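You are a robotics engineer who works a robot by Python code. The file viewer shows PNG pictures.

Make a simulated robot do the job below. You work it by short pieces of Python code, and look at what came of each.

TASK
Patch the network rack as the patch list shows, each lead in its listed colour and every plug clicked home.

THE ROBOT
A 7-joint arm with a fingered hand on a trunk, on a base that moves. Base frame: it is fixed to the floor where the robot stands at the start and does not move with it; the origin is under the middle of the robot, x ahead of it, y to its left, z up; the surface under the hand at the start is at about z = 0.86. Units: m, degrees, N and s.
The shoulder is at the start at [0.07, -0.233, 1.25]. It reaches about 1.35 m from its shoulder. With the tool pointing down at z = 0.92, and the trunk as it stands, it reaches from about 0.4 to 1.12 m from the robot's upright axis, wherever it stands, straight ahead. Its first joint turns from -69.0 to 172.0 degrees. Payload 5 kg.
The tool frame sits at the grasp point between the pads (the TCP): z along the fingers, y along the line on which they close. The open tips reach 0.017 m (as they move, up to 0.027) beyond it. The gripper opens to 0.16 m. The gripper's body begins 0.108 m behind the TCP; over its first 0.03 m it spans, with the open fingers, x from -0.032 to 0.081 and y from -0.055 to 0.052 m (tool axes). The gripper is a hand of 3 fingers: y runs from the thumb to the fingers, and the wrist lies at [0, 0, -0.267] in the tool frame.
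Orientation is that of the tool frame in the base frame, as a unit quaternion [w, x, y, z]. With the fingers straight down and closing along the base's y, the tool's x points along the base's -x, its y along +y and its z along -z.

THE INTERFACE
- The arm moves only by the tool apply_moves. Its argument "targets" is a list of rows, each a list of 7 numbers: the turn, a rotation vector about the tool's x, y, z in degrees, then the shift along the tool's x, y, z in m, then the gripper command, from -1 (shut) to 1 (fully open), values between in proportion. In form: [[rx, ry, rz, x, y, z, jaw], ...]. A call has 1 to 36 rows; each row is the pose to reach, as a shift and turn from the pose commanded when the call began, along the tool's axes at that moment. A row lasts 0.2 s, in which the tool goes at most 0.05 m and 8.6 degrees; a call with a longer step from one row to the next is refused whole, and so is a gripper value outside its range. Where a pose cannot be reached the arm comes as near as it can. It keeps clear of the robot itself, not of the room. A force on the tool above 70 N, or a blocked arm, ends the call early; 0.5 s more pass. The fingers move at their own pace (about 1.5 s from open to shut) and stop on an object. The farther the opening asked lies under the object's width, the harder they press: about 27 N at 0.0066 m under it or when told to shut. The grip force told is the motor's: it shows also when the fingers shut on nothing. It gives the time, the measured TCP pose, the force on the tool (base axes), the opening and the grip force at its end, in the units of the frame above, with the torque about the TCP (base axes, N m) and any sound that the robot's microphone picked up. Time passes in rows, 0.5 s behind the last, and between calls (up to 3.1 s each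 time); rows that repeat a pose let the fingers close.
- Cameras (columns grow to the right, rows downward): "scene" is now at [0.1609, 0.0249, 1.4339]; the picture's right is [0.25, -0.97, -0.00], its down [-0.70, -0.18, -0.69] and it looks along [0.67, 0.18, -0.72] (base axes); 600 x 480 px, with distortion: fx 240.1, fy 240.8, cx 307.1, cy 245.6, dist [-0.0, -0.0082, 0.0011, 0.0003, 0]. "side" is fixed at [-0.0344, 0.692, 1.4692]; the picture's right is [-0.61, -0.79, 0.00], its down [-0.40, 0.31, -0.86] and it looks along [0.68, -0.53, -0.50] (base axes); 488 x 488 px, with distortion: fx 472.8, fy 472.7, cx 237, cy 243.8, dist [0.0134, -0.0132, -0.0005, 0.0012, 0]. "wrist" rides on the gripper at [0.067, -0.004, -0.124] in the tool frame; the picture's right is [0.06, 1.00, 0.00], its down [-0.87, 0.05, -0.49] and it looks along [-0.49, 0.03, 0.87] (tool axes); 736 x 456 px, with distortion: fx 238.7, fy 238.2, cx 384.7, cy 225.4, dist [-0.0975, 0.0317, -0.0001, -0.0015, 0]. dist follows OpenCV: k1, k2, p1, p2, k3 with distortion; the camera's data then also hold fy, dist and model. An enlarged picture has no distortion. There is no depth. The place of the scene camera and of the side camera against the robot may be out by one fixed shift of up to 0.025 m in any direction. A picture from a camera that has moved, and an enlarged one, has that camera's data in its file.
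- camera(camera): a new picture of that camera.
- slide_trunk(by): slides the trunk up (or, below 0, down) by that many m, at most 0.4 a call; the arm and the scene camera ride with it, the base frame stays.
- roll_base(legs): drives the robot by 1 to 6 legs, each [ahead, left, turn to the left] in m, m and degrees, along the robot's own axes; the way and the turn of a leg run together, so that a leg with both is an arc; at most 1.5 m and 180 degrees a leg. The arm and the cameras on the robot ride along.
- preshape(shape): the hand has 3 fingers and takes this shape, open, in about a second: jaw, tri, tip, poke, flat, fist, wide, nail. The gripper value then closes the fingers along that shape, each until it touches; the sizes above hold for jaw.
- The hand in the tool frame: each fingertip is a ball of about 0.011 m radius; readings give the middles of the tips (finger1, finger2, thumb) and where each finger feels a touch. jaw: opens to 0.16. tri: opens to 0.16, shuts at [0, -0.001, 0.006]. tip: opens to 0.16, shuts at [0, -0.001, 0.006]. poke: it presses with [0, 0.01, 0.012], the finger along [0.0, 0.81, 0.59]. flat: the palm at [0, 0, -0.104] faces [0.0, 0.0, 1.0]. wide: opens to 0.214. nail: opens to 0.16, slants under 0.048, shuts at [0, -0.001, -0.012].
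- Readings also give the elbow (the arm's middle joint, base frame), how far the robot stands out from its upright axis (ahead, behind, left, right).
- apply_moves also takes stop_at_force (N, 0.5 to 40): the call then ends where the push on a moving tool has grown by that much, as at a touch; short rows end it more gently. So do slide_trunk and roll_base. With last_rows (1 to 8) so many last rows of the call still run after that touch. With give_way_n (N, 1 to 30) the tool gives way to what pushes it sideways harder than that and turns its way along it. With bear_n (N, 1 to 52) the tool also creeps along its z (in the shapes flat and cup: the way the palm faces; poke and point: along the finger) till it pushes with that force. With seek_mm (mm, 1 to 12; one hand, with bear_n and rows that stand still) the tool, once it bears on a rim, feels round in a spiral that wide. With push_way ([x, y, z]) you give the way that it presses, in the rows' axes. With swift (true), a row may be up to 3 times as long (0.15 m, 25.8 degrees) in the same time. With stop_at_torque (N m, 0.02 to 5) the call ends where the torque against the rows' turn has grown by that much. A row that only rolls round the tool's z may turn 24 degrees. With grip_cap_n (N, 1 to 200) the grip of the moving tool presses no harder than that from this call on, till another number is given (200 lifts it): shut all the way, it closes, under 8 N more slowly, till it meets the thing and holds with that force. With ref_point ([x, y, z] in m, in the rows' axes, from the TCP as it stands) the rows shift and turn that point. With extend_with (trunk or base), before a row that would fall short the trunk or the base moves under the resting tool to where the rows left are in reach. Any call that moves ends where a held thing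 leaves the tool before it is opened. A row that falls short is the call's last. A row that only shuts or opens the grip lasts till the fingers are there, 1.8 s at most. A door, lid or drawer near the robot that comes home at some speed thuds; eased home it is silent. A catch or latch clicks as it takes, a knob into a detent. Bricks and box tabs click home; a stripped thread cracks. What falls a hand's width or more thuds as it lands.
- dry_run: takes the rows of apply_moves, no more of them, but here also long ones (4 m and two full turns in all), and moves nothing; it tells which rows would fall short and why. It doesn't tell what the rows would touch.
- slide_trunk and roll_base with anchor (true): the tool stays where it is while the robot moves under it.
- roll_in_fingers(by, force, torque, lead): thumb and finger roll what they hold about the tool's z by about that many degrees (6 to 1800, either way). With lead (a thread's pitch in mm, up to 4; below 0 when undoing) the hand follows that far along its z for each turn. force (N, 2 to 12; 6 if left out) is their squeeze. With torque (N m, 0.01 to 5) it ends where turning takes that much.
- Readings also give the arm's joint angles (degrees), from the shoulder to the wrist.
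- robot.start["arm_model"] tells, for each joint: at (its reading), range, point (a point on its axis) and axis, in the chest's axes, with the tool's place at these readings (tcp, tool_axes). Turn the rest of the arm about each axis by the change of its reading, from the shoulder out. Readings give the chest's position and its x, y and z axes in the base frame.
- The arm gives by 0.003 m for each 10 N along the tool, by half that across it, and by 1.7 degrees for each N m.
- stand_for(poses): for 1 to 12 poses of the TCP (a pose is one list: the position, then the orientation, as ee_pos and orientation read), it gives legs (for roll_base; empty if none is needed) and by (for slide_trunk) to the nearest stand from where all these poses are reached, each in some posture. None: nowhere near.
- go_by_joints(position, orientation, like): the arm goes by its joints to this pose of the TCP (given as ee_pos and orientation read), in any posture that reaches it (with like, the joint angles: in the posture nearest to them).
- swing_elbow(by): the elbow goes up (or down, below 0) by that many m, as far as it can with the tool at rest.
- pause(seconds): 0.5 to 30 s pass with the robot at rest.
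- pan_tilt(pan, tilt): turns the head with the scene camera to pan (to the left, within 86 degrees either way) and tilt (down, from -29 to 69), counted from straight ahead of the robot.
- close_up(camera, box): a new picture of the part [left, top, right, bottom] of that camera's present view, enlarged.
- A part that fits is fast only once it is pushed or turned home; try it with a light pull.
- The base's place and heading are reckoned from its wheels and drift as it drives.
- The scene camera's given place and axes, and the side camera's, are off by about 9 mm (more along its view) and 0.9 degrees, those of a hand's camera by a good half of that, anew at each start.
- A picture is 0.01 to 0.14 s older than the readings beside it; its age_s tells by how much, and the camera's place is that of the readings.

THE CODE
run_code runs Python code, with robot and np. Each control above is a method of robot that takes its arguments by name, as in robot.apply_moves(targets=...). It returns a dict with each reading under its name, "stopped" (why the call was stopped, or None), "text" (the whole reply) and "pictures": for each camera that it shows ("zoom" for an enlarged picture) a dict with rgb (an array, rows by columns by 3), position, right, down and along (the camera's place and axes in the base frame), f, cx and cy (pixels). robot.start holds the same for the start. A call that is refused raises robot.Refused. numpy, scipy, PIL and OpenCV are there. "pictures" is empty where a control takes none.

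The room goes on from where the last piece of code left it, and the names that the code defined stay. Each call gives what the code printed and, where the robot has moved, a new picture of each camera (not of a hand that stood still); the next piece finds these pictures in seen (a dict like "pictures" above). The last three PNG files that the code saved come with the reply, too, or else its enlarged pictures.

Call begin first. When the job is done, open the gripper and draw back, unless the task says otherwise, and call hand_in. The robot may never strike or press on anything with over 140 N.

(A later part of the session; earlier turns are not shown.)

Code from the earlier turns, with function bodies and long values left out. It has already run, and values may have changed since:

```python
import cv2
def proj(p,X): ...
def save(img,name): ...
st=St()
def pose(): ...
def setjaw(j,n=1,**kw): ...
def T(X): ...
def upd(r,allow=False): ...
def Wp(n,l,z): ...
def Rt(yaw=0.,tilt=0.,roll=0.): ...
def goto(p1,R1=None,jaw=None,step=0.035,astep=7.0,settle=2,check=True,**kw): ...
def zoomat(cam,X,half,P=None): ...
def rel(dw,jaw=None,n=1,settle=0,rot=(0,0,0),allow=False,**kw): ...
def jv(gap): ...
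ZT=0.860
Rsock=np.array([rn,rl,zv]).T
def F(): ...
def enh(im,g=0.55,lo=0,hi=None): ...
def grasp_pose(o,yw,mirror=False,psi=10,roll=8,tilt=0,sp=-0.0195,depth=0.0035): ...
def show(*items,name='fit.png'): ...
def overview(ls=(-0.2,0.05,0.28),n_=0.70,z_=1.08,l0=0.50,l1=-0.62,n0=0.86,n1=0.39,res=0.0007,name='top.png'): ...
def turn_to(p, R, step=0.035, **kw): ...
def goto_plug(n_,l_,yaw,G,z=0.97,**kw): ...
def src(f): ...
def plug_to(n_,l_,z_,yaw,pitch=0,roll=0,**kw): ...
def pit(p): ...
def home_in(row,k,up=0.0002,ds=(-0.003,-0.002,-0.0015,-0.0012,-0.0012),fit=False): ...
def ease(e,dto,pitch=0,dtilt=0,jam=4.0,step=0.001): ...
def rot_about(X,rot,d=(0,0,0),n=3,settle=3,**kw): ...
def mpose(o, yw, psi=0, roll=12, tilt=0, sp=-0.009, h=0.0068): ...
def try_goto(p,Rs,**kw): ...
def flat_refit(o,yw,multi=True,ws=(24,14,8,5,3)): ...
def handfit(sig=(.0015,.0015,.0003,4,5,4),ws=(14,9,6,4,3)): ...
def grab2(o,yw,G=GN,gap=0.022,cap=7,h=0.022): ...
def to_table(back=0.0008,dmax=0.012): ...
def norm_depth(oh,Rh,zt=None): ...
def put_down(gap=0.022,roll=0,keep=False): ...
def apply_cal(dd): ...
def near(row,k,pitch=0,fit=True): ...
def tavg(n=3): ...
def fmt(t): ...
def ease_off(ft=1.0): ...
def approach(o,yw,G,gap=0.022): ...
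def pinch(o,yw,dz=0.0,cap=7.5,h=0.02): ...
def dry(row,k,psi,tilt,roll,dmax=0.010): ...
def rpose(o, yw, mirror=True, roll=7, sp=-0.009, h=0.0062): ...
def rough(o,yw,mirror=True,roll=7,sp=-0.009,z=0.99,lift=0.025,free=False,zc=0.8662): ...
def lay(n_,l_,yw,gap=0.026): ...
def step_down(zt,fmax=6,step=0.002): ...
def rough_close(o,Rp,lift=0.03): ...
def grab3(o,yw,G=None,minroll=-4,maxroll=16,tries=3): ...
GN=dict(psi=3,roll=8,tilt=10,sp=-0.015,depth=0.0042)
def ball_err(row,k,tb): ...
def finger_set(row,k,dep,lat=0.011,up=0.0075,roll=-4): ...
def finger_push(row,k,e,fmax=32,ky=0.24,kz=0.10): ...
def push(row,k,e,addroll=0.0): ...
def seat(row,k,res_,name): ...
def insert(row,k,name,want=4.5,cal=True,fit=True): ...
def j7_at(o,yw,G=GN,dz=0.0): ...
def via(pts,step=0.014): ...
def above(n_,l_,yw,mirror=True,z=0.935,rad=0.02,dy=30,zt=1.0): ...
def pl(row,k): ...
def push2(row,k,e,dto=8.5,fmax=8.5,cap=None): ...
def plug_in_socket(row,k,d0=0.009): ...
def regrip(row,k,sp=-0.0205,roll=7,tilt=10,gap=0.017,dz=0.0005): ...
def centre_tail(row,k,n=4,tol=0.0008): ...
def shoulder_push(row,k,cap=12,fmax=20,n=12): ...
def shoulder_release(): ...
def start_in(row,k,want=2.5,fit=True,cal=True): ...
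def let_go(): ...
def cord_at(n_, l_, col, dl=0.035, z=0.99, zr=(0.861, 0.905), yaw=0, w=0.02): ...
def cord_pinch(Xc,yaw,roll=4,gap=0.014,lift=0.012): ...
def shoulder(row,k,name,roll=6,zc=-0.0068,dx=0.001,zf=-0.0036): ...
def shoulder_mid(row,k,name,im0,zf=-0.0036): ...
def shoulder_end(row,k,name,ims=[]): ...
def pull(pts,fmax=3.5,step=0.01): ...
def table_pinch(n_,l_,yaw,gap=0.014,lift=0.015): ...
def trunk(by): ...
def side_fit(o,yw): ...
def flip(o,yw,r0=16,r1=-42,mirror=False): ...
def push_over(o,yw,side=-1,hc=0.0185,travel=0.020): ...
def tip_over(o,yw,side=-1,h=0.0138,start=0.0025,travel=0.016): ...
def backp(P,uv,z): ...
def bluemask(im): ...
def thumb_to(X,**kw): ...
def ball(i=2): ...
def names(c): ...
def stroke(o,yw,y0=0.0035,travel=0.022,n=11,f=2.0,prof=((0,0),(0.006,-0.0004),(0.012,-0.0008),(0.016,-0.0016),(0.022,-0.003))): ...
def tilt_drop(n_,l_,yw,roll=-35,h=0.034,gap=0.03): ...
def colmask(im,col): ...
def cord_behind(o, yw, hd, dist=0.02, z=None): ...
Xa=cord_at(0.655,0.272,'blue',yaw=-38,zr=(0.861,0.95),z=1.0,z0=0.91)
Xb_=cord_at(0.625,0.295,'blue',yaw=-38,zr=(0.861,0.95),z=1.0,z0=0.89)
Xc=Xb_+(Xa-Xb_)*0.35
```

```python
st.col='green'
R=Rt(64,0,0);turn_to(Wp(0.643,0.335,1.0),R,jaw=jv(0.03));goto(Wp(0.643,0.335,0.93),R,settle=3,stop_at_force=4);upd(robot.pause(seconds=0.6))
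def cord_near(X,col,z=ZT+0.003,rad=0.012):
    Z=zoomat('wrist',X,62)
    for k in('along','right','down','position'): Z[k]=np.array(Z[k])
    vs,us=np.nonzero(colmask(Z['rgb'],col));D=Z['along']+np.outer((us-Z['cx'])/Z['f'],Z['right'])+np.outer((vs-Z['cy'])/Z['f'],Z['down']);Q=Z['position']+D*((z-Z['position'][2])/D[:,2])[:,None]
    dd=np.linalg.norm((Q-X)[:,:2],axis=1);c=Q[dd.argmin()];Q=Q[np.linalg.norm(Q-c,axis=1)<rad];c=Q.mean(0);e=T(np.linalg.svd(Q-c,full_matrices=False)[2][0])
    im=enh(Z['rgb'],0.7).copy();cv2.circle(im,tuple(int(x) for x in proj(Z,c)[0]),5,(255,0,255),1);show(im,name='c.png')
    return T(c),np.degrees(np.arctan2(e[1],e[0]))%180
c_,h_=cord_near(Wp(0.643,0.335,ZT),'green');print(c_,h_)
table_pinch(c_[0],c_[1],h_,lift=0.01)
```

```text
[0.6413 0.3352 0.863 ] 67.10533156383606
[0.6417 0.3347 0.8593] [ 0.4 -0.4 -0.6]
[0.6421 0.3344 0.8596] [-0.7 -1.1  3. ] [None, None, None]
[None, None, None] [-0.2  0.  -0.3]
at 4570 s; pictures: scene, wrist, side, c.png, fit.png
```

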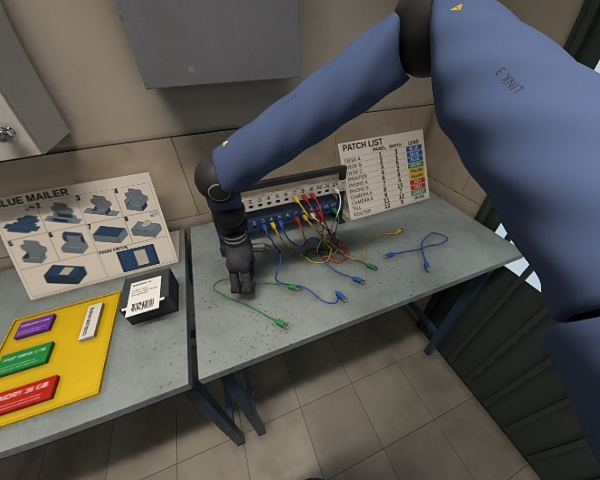

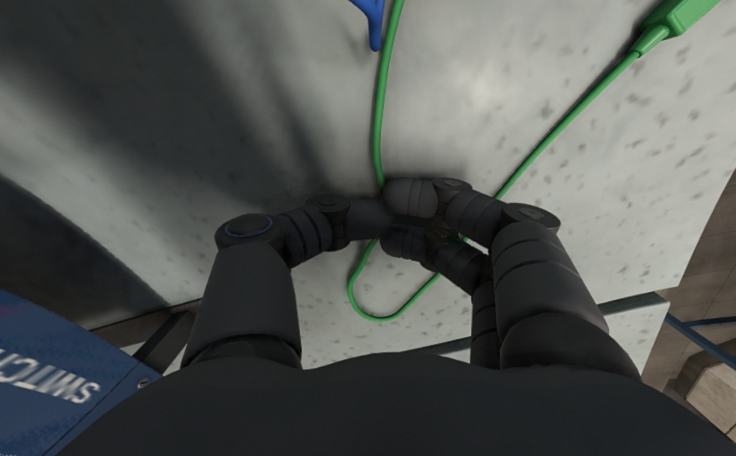

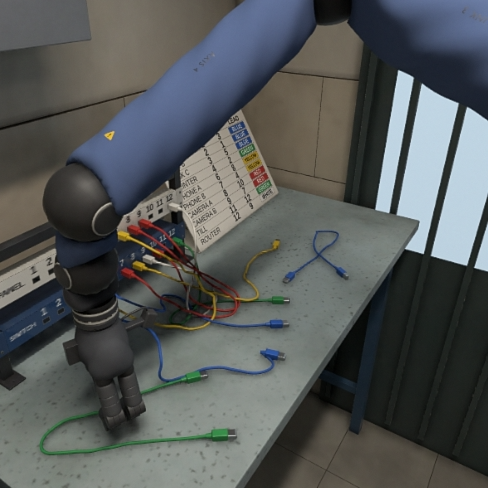

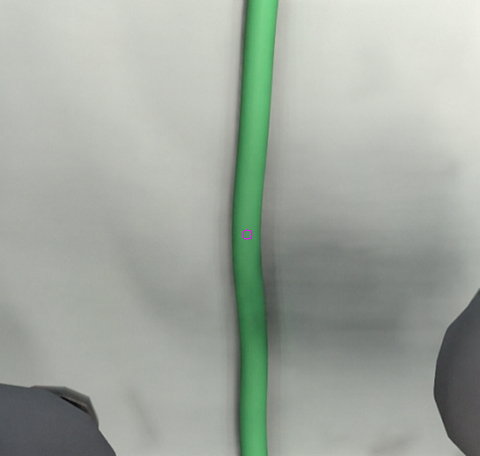

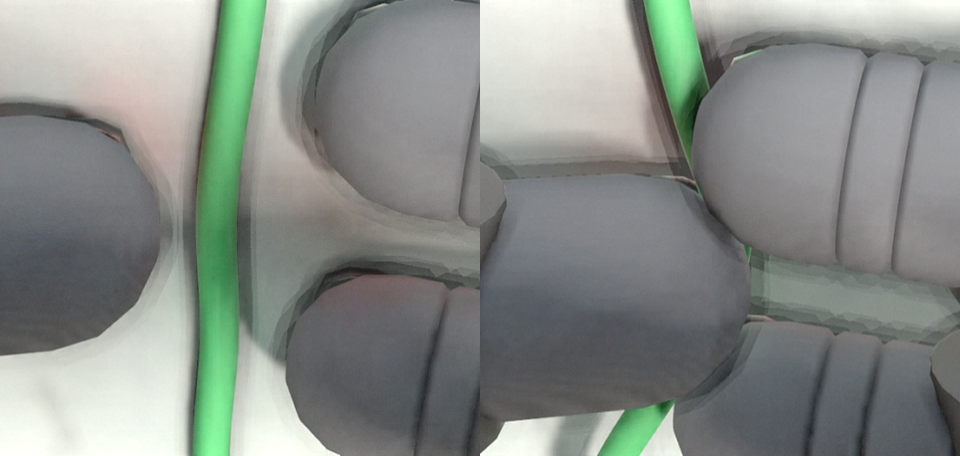

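```python
rel([0,0,0.02],n=4,settle=1);upd(robot.pause(seconds=0.5));show(enh(zoomat('wrist',pose()[0],80)['rgb'],0.7))
```

```text
at 4572 s; pictures: scene, wrist, side, fit.png
```

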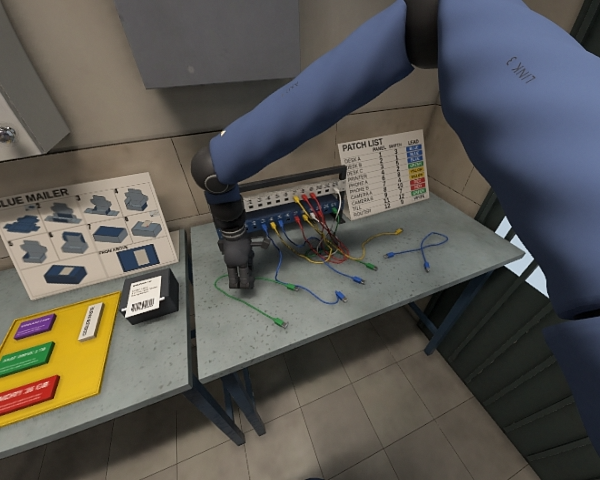

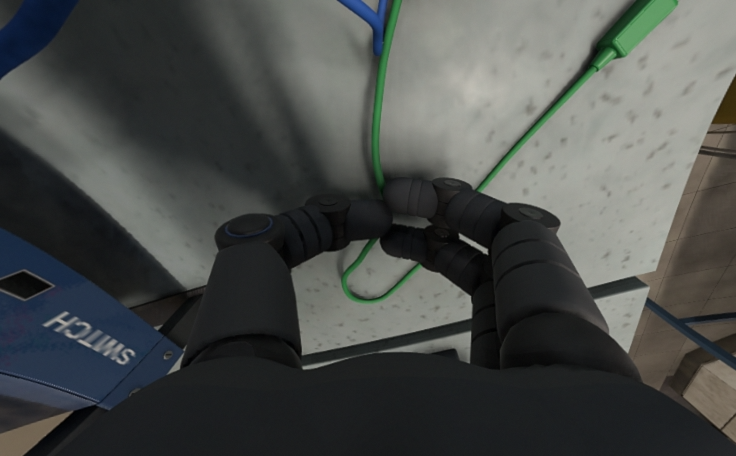

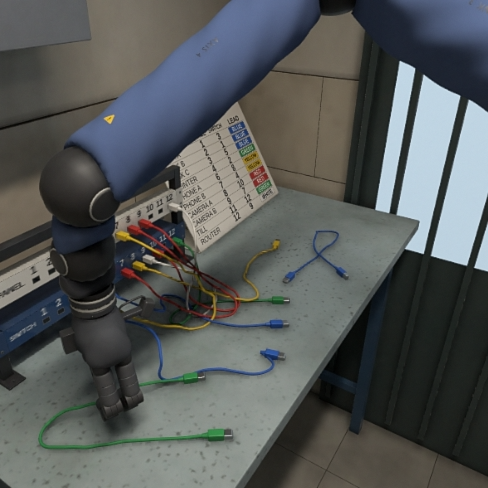

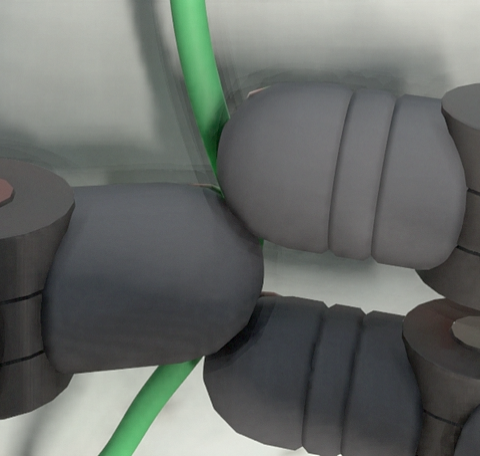

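```python
goto(Wp(0.64,0.385,0.878),Rt(67,0,0),step=0.008,settle=0,stop_at_force=4)
goto(Wp(0.65,0.405,0.878),Rt(110,0,0),step=0.006,astep=4,settle=2,stop_at_force=4);upd(robot.pause(seconds=0.5))
```

```text
at 4578 s; pictures: scene, wrist, side
```

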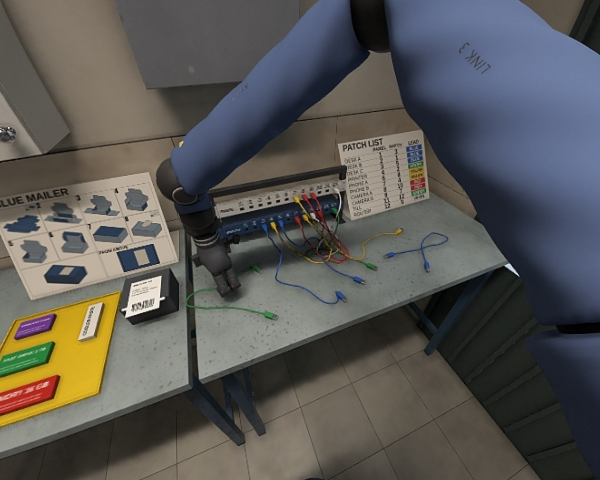

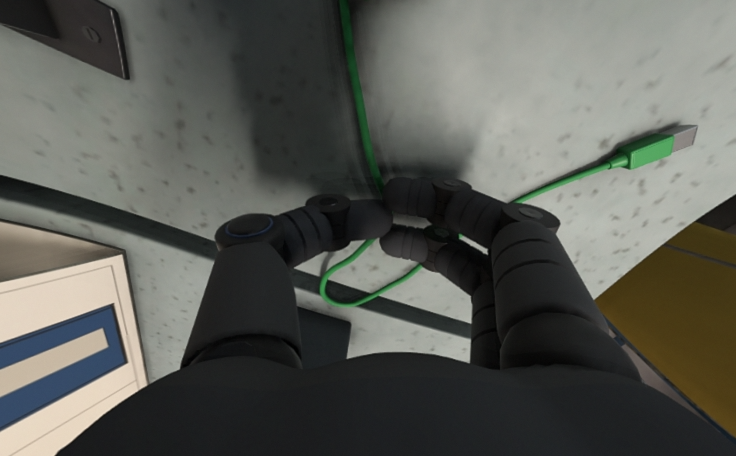

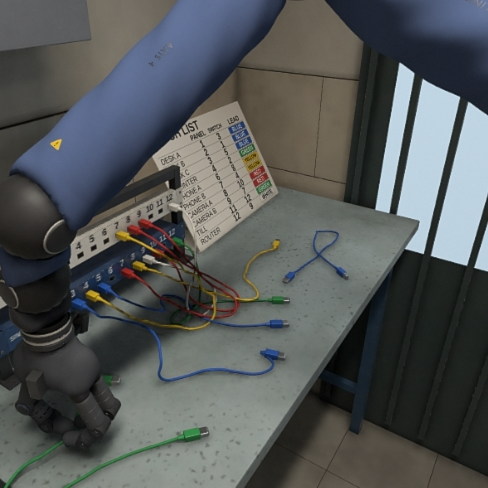

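```python
goto(Wp(0.615,0.415,0.872),Rt(116,0,0),step=0.006,astep=4,settle=1,stop_at_force=4)
rel([0,0,-0.007],n=3,settle=1,stop_at_force=3);setjaw(jv(0.02),n=3);upd(robot.pause(seconds=0.6));rel([0,0,0.12],n=8,settle=0)
turn_to(Wp(0.62,0.33,1.05),Rt(0,-6))
overview(ls=(0.33,),n_=0.60,z_=1.06,l0=0.60,l1=0.0,n0=0.84,n1=0.40,res=0.0005)
```

```text
at 4592 s; pictures: scene, wrist, side, top.png
```

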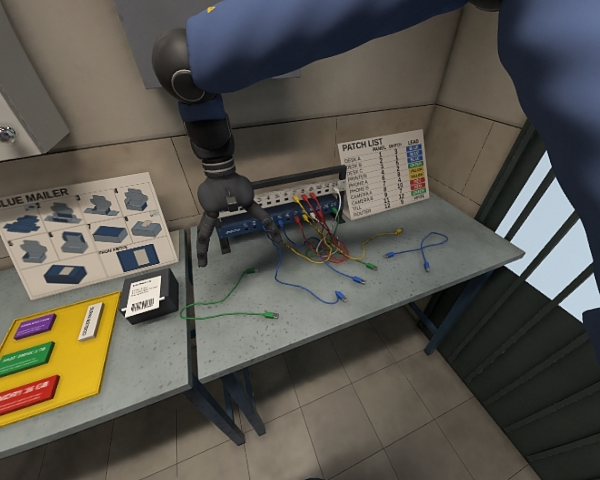

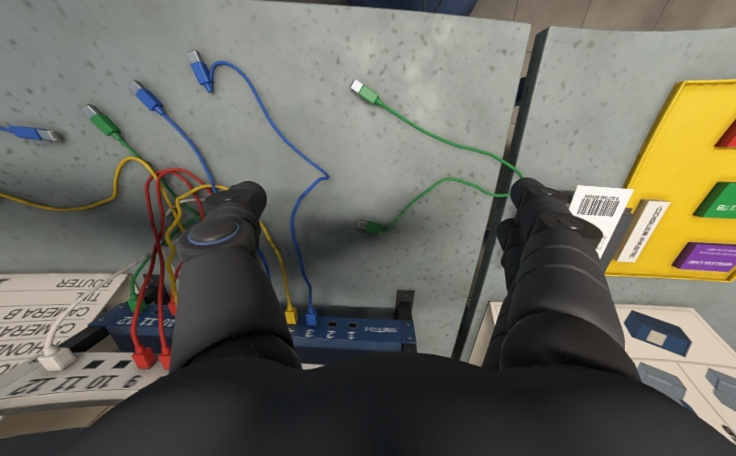

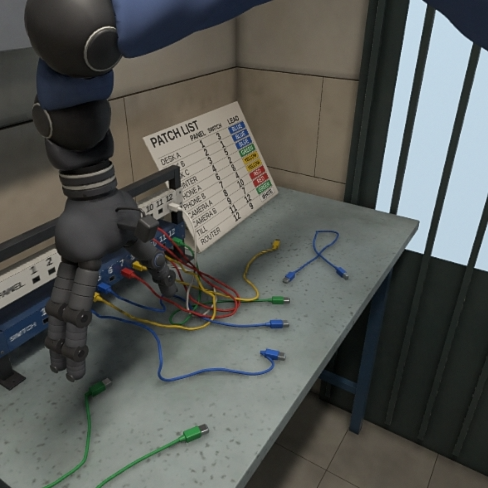

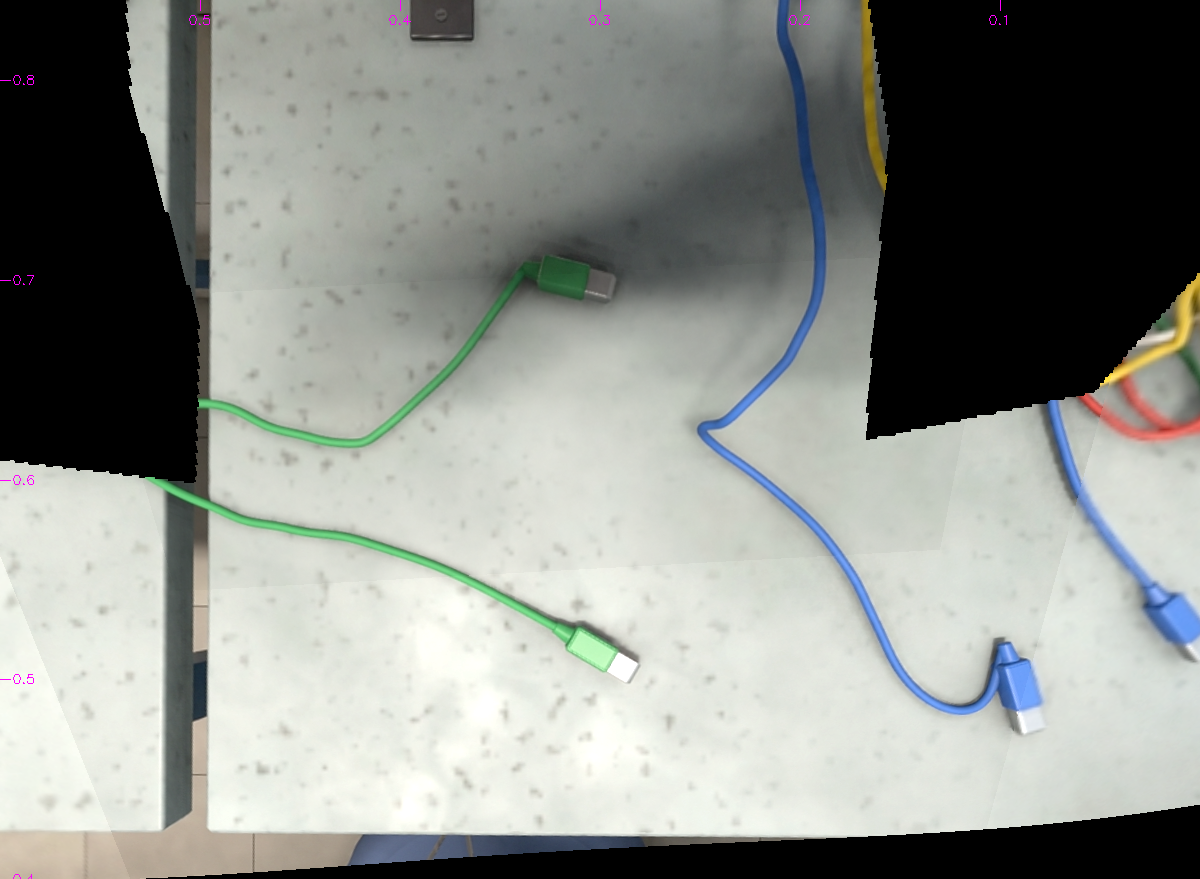

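```python
st.col='green'
o,yw=goto_plug(0.702,0.318,-99,GN,z=1.0,rad=0.02,dy=30)
ok=grab3(o,yw,minroll=-2,maxroll=12,tries=1);print(ok)
```

```text
Traceback (most recent call last):
  File "code68", line 17, in goto_plug
    up_and_over(o,yaw,G,z);p,R=grasp_pose(o,yaw,**G);goto([p[0],p[1],0.925]+Rplug(yaw)[:,0]*0.02,R,jaw=jv(0.046),settle=3,grip_cap_n=5);upd(robot.pause(seconds=0.8))
    ~~~~~~~~~~~^^^^^^^^^^^
  File "code66", line 18, in up_and_over
    p,R=grasp_pose(o,yw,**G);turn_to([p[0],p[1],z],R)
                             ~~~~~~~^^^^^^^^^^^^^^^^^
  File "code66", line 27, in turn_to
    goto(p,R,step=step,settle=0,**kw)
    ~~~~^^^^^^^^^^^^^^^^^^^^^^^^^^^^^
  File "code13", line 47, in goto
    if e>0.004: raise Halt('ik fails %s %s'%(q,e))
                ^^^^^^^^^^^^^^^^^^^^^^^^^^^^^^^^^^
Halt: ik fails [ 134.9541  -14.3103 -147.       94.1779  -28.9958   48.1947 -172.    ] 0.010370040458072431
at 4598 s; pictures: scene, wrist, side
```

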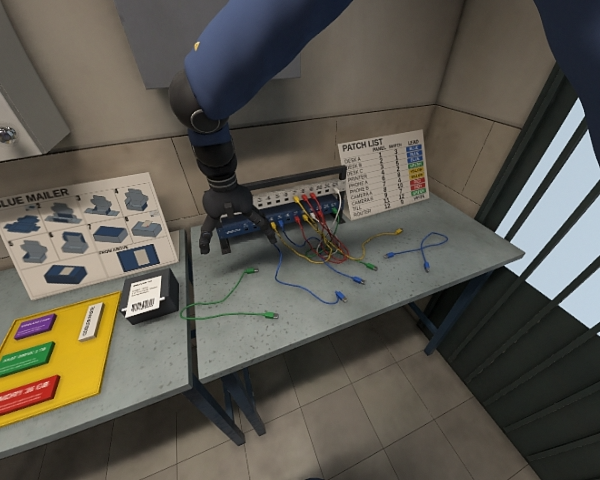

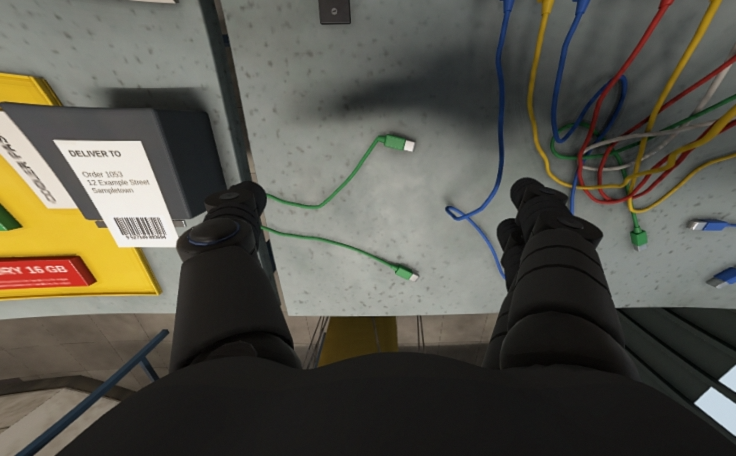

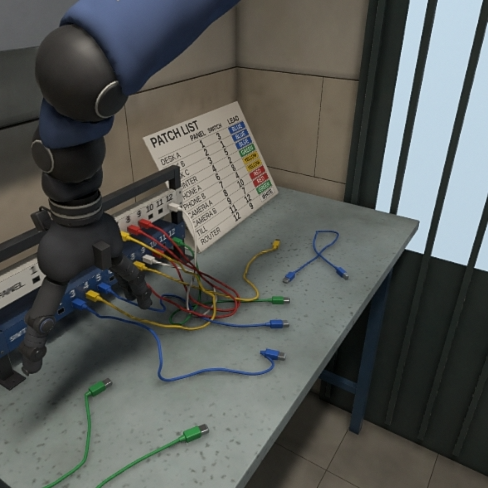

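```python
print(st.r['joint angles'])
setjaw(jv(0.04),n=2,grip_cap_n=5)
o,yw=above(0.702,0.318,-100,mirror=True,z=0.925,zt=1.0)
o,a_=side_fit(o,yw);print(T(o),a_)
```

```text
[131.6, 3.7, -129.6, 108.9, -43.9, 22.7, -87.5]
found [0.696  0.3085 0.866 ] -102 0.60
plug [0.6957 0.3087 0.8654] yaw -103.9 rms 0.93 sc 155 dz -1.5 | 158 [0.6958 0.3088 0.8651] [-103.9    1.1    0.7] 0.93
115 [0.6963 0.3088 0.8663] [-103.     3.7  -79.2] 0.71
114 [0.6957 0.309  0.8661] [-104.4    4.5   81.3] 0.66
[0.6957 0.3084 0.8662] [-103.8805    1.087     0.6838]
at 4610 s; pictures: scene, wrist, side, fit.png
```

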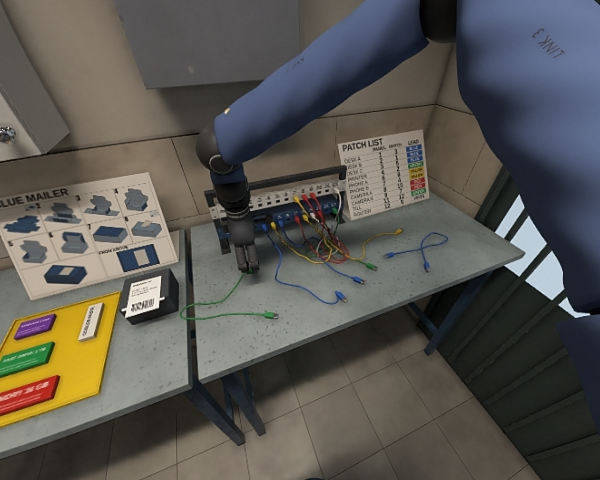

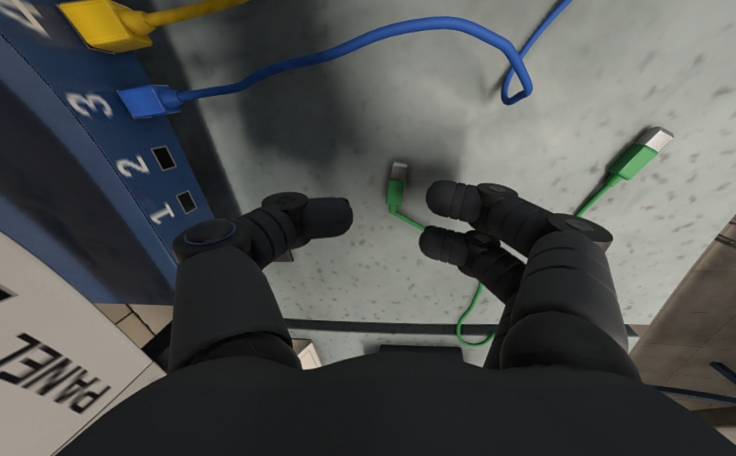

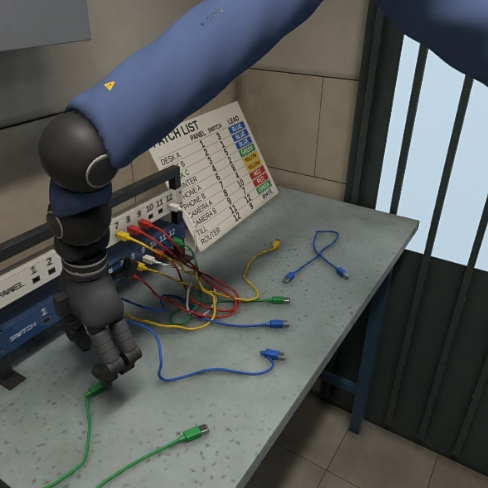

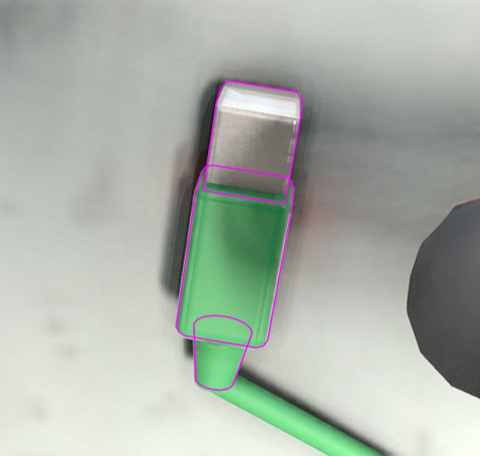

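```python
rough(o,yw,mirror=True,roll=7,sp=-0.006,lift=0.012)
plug_to(0.715,0.315,0.878,-65,step=0.008,astep=5,settle=0,stop_at_force=4)
o,yw=lay(0.742,0.297,-42)
upd(robot.pause(seconds=0.6));o,a_=side_fit(o,yw);yw=a_[0];print(T(o),a_)
```

```text
plug [0.6946 0.3088 0.8655] yaw -103.7 rms 0.72 sc 158 dz -1.3 | plug [0.6941 0.3087 0.8653] yaw -103.7 rms 0.70 sc 190 dz -1.7 | 0.8646:[0.0, -0.0, -0.6] [None, None, None]
closed z 0.8642 [[8.4, 5.2, -1.5], [-12.4, 4.4, -7.0], [-2.7, -7.3, -5.2]]
lifted 4.6 [None, [-12.2, 4.6, -6.1], [-6.6, -8.2, -0.8]]
STOPPED: stopped in row 10: the force on the tool changed by as much as was asked; the commanded pose now lies on the row's line, as far along as the tool got
laid [0.7408 0.296  0.8665]
165 [0.7399 0.2964 0.8644] [-52.2   0.8  -1.8] 0.62
125 [0.7395 0.296  0.8659] [-53.1   4.5  78.4] 0.65
120 [0.7399 0.2965 0.8656] [-52.    4.8 -81.4] 0.68
[0.7404 0.2957 0.8662] [-52.1903   0.8074  -1.8461]
at 4636 s; pictures: scene, wrist, side, fit.png
```

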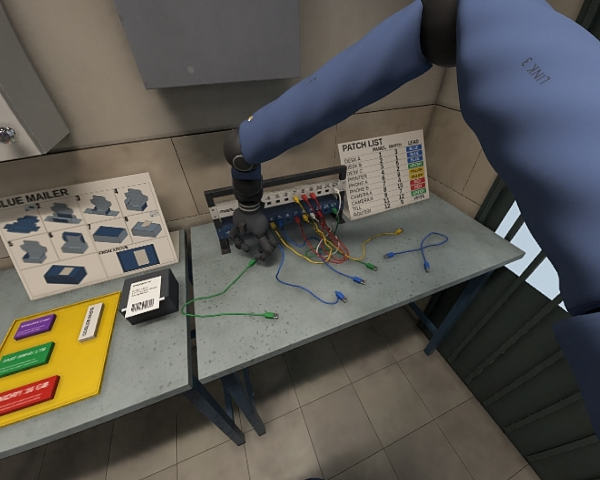

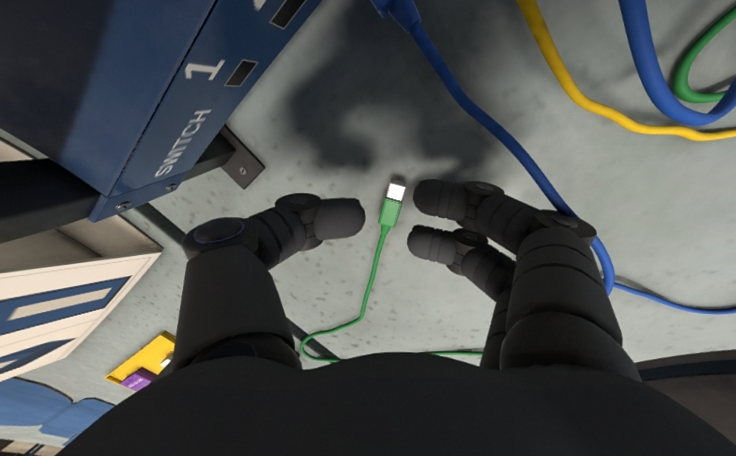

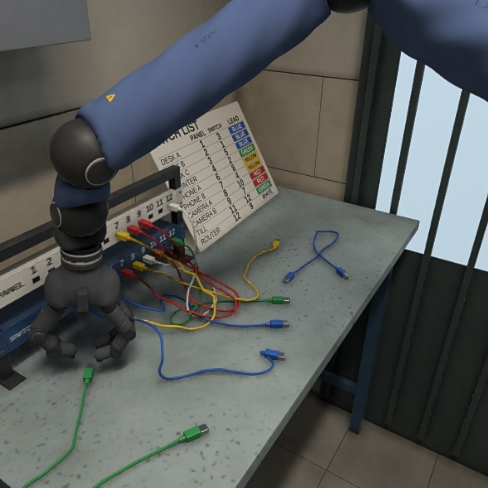

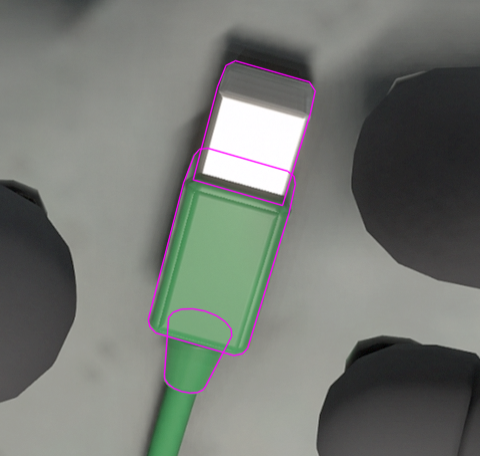

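```python
p,R=pose();goto(Wp(0.71,0.32,0.97),R,settle=0)
p,R=grasp_pose(o,yw,**GN);turn_to([p[0],p[1],0.97],R,jaw=jv(0.026),grip_cap_n=5)
ok=grab3(o,yw,minroll=-2,maxroll=12,tries=1);print(ok)
```

```text
plug [0.7422 0.2947 0.8653] yaw -52.6 rms 0.99 sc 180 dz -3.7 |  err [  1.3  -0.5 -12.5]
plug [0.7424 0.2941 0.8653] yaw -52.5 rms 1.02 sc 194 dz -1.9 |  err [ 0.6 -0.5 -1.5]
STOPPED: stopped in row 7: the force on the tool changed by as much as was asked; the commanded pose now lies on the row's line, as far along as the tool got
table f -0.3 z 0.8661 [False, False, False]
 closed [[8.7, 1.7, -2.0], [-9.3, 5.1, -1.9], [-2.5, -9.2, -3.9]]
 closed [[8.4, 3.6, -3.1], [-9.7, 6.0, -3.0], [-1.7, -7.0, -5.0]]
 closed [[11.0, 2.1, -3.8], [-13.0, 5.0, -5.8], [1.2, -8.1, -7.7]]
in hand d mm [ 1.5  2.2 -0.1] ypr [ 0.8 -0.9 -2.3] rms 0.63 score 101 sd [0.2 0.  0.3 0.2 0.3 0.8]
oh [-21.4  -0.1   1.2] [ 2.  10.9  5.5]
 lifted 7.6 [[9.2, 2.9, -2.1], [-10.0, 6.5, -1.6], [-3.2, -6.8, -6.2]]
in hand d mm [ 0.1 -0.   0.2] ypr [-1.9 -5.1 -5. ] rms 0.66 score 64 sd [0.2 0.  0.3 0.2 0.5 1.1]
oh [-20.9  -0.7   3.3] psi,tilt,roll [ 2.6 16.3  0.6] 7.6 [[-31.6, 2.3, -4.0], [-11.4, 6.7, 1.5], [-19.5, -6.9, 3.6]]
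== try 0 OK [ 2.6 16.3  0.6]
True
at 4676 s; pictures: scene, wrist, side, fit.png
```

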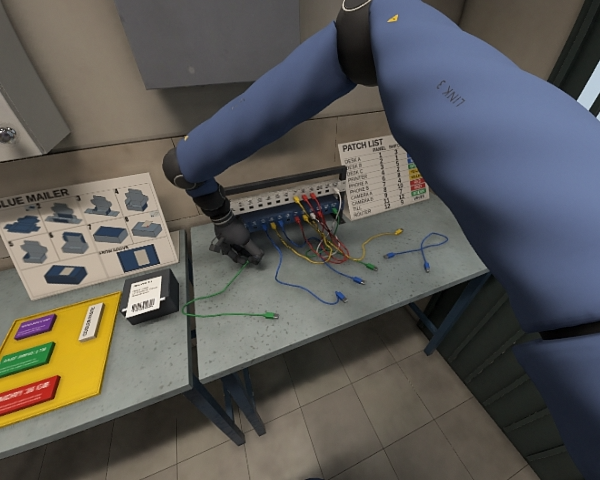

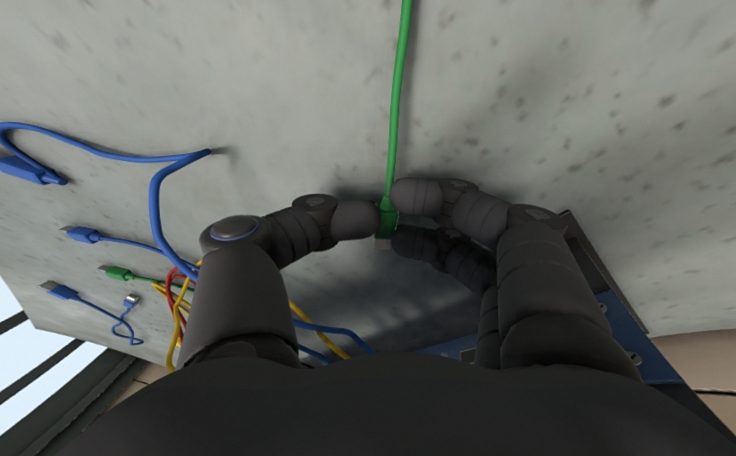

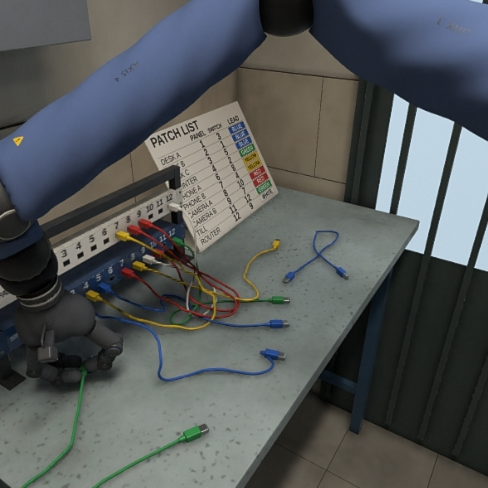

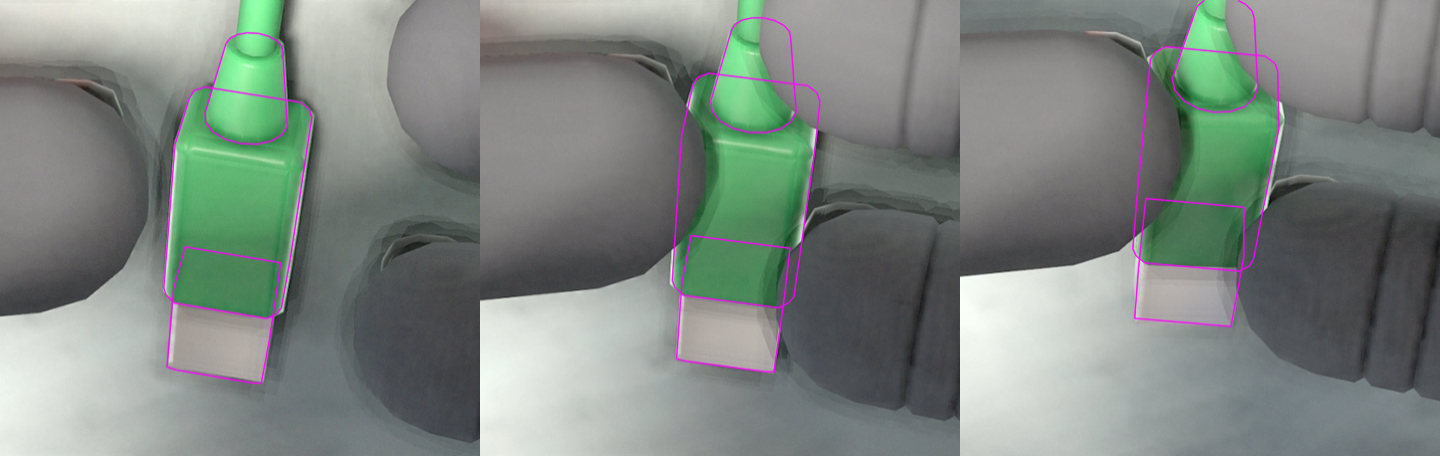

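```python
l2=pl('S',2)[1]
plug_to(0.75,0.30,0.955,-15,step=0.012,settle=0,stop_at_force=5)
plug_to(0.772,l2,0.955,0,step=0.012,settle=1,stop_at_force=5)
plug_to(0.776,l2,0.944,0,step=0.008,settle=2,stop_at_force=5);upd(robot.pause(seconds=0.6));print(F())
print(start_in('S',2,want=2.5))
```

```text
[-0.2  0.1 -0.2]
in hand d mm [-0.   0.3  0.2] ypr [ 0.5  0.5 -0.9] rms 0.89 score 85 sd [0.2 0.  0.3 0.2 0.4 1. ]
oh [-20.9  -0.3   3.2] psi,tilt,roll [ 1.8 15.8 -0.4] 7.3 [[-29.8, 2.9, -3.0], [-11.8, 6.0, 1.5], [-20.2, -7.9, 3.8]]
e [-2.4 -0.4  0.3] [ 0.8  1.  -1.6] [[9.1, 2.9, -1.8], [-11.2, 5.4, -2.4], [-1.8, -6.9, -4.6]]
-1.3:[0.2, 0.1, -0.2] -0.2:[0.1, -0.1, -0.5] 0.9:[0.2, 0.4, 0.2] 1.6:[-1.6, 0.6, -0.8] 2.4:[-3.4, 0.7, -0.6] 3.9:[-1.4, -0.5, 0.3] 4.0:[-6.5, -0.3, 0.8] 5.3:[-5.3, 0.2, 1.0] 6.1:[-7.0, 0.9, 1.4] 7.6:[-4.7, -1.3, 0.6] 8.3:[-6.8, 0.5, 1.5] [[10.8, 2.8, -1.9], [-12.5, 6.0, -1.8], [-2.5, -10.9, -4.2]] 7.8
rack n=2 dt [ 0.3 -0.4 -0.1] rms 0.02 | tip-socket (in,left,up) mm [ 7.44 -0.14  1.85] ypr [ 0.5  0.9 -4.3]
part
at 4714 s; pictures: scene, wrist, side, fit.png
```

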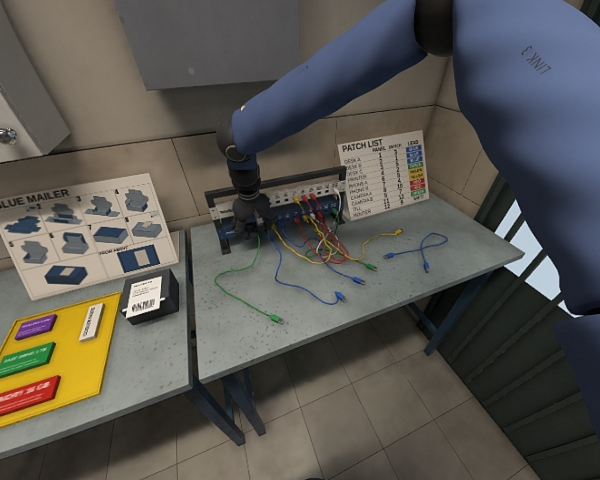

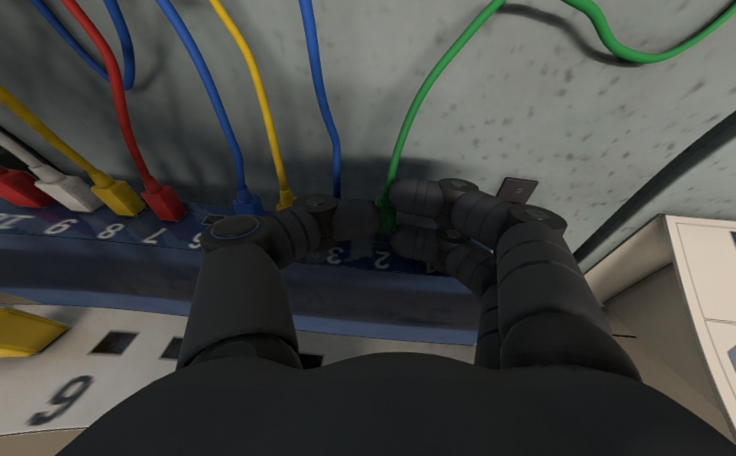

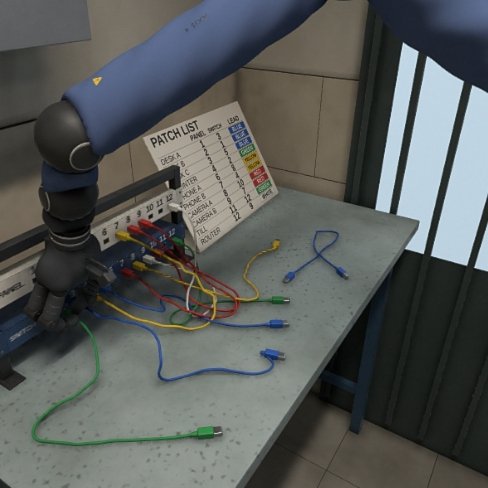

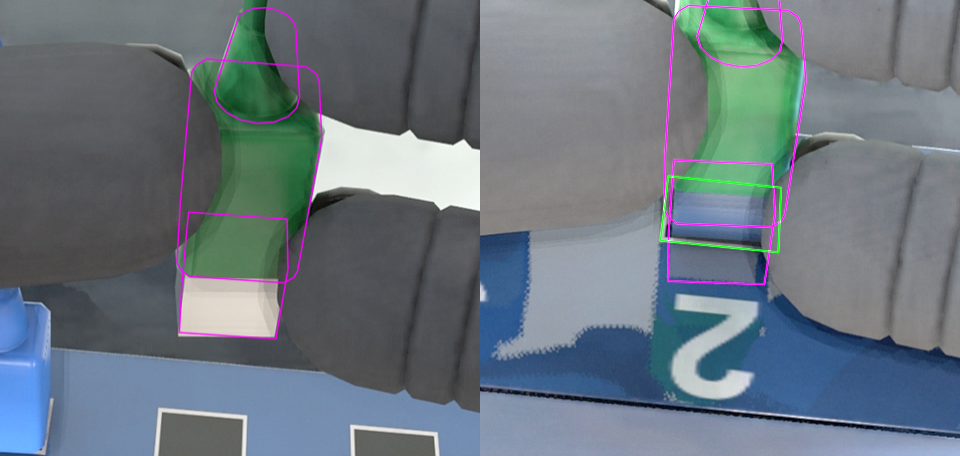

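```python
let_go();shoulder('S',2,'green G1')
```

```text
tail [-24.4  -0.   -0.5] dep 12.6
Traceback (most recent call last):
  File "code330", line 1, in <module>
    let_go();shoulder('S',2,'green G1')
             ~~~~~~~~^^^^^^^^^^^^^^^^^^
Halt: odd depth
at 4721 s; pictures: scene, wrist, side, fit.png
```

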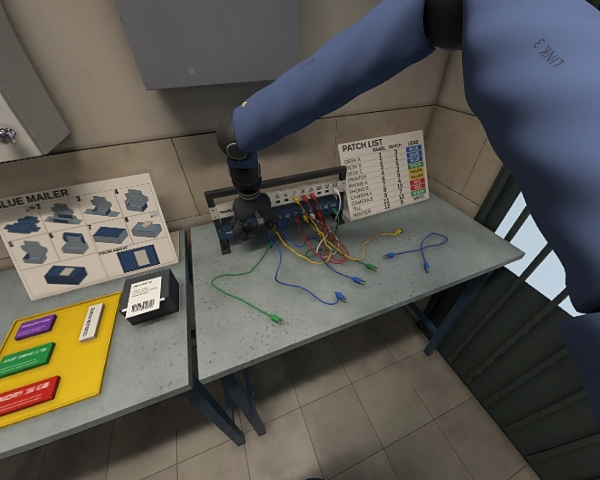

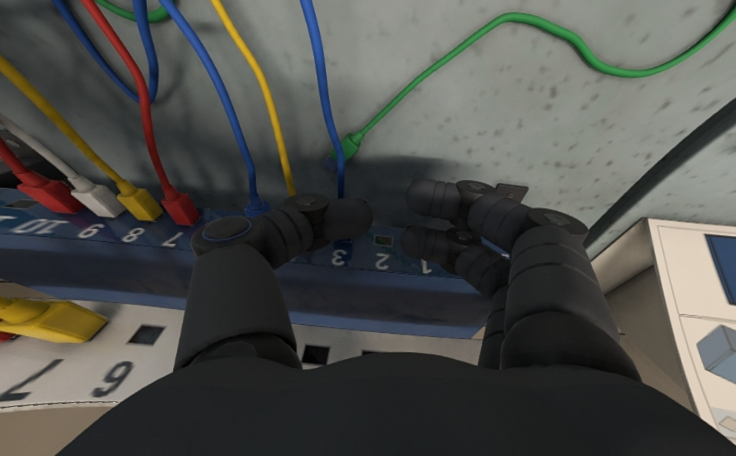

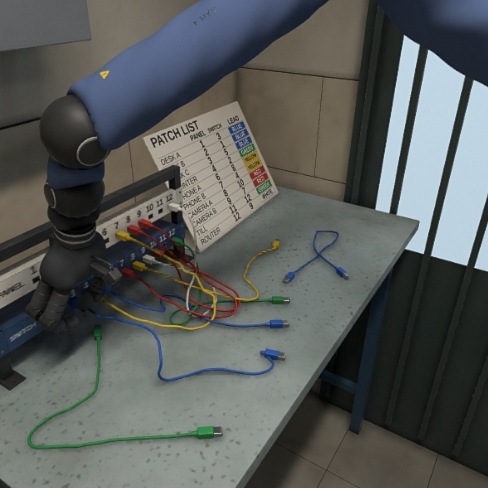

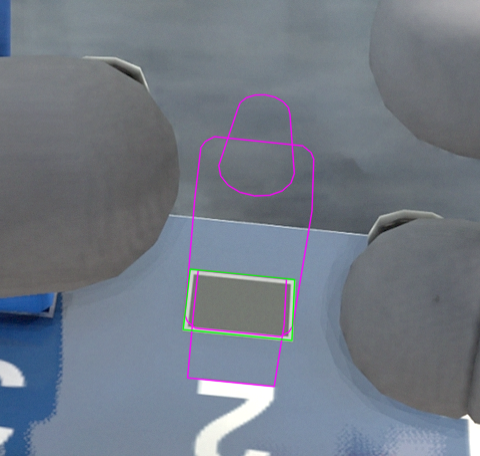

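```python
rel(Rsock@[-0.05,0,0.03],n=5,settle=0)
overview(ls=(0.27,),n_=0.70,z_=1.05,l0=0.55,l1=0.05,n0=0.86,n1=0.45,res=0.0005)
save(enh(zoomat('wrist',Wp(0.78,0.24,ZT),45)['rgb'],0.7),'z.png')
```

```text
at 4725 s; pictures: scene, wrist, side, top.png, z.png
```

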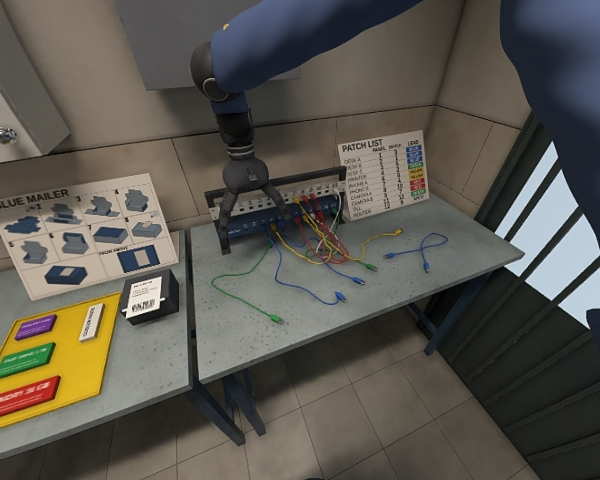

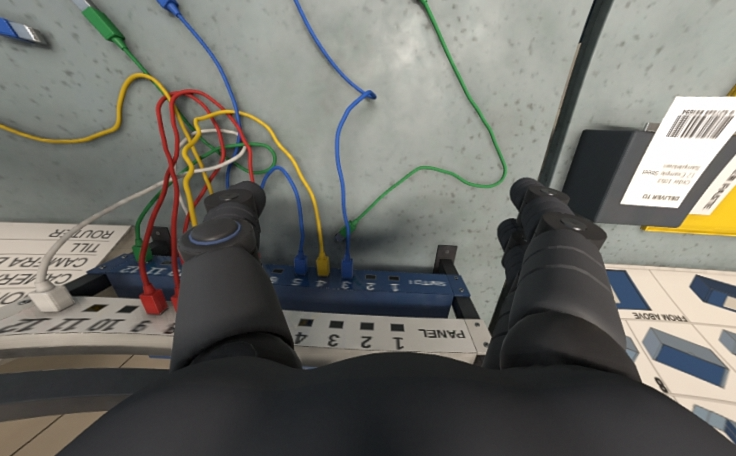

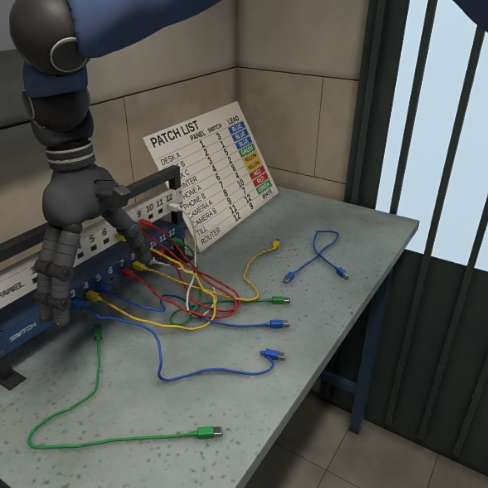

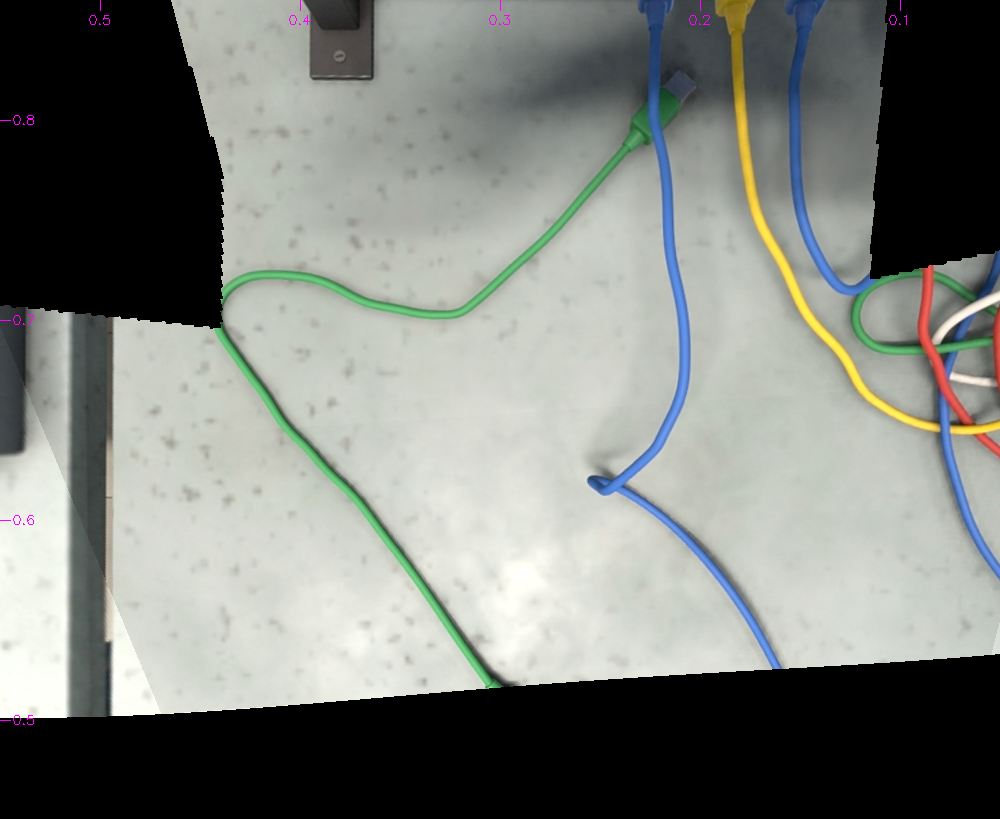

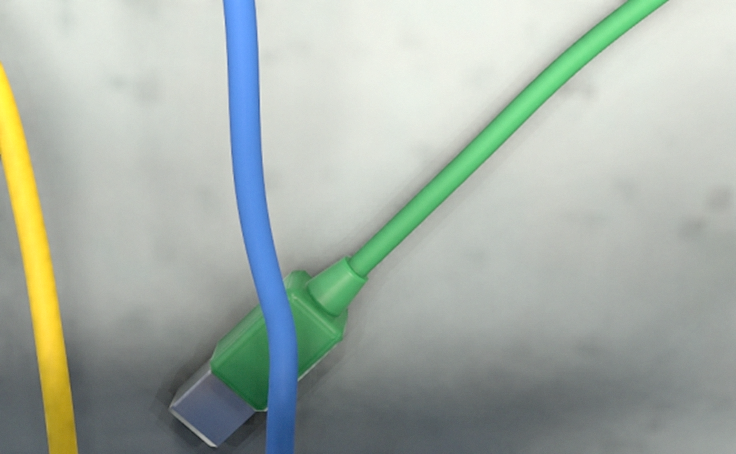

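```python
R=Rt(-48,0,0);goto(Wp(0.715,0.31,1.0),R,jaw=jv(0.03),grip_cap_n=5);goto(Wp(0.718,0.305,0.93),R,settle=3,stop_at_force=4);upd(robot.pause(seconds=0.6))
c_,h_=cord_near(Wp(0.72,0.302,ZT),'green');print(c_,h_)
table_pinch(c_[0],c_[1],h_-180,lift=0.01)
goto(Wp(0.68,0.35,0.874),Rt(h_-180,0,0),step=0.008,settle=0,stop_at_force=4)
goto(Wp(0.635,0.385,0.874),Rt(h_-170,0,0),step=0.008,settle=2,stop_at_force=4)
```

```text
[0.7188 0.3014 0.863 ] 132.5258661670883
[0.7156 0.3008 0.859 ] [ 0.2 -0.3  0.8]
[0.7173 0.3009 0.8584] [-0.4  0.2  2.8] [None, [-14.1, 6.2, -2.3], [0.2, -10.3, -2.6]]
[None, None, None] [ 0.  -0.   0.1]
at 4749 s; pictures: scene, wrist, side, c.png, fit.png
```

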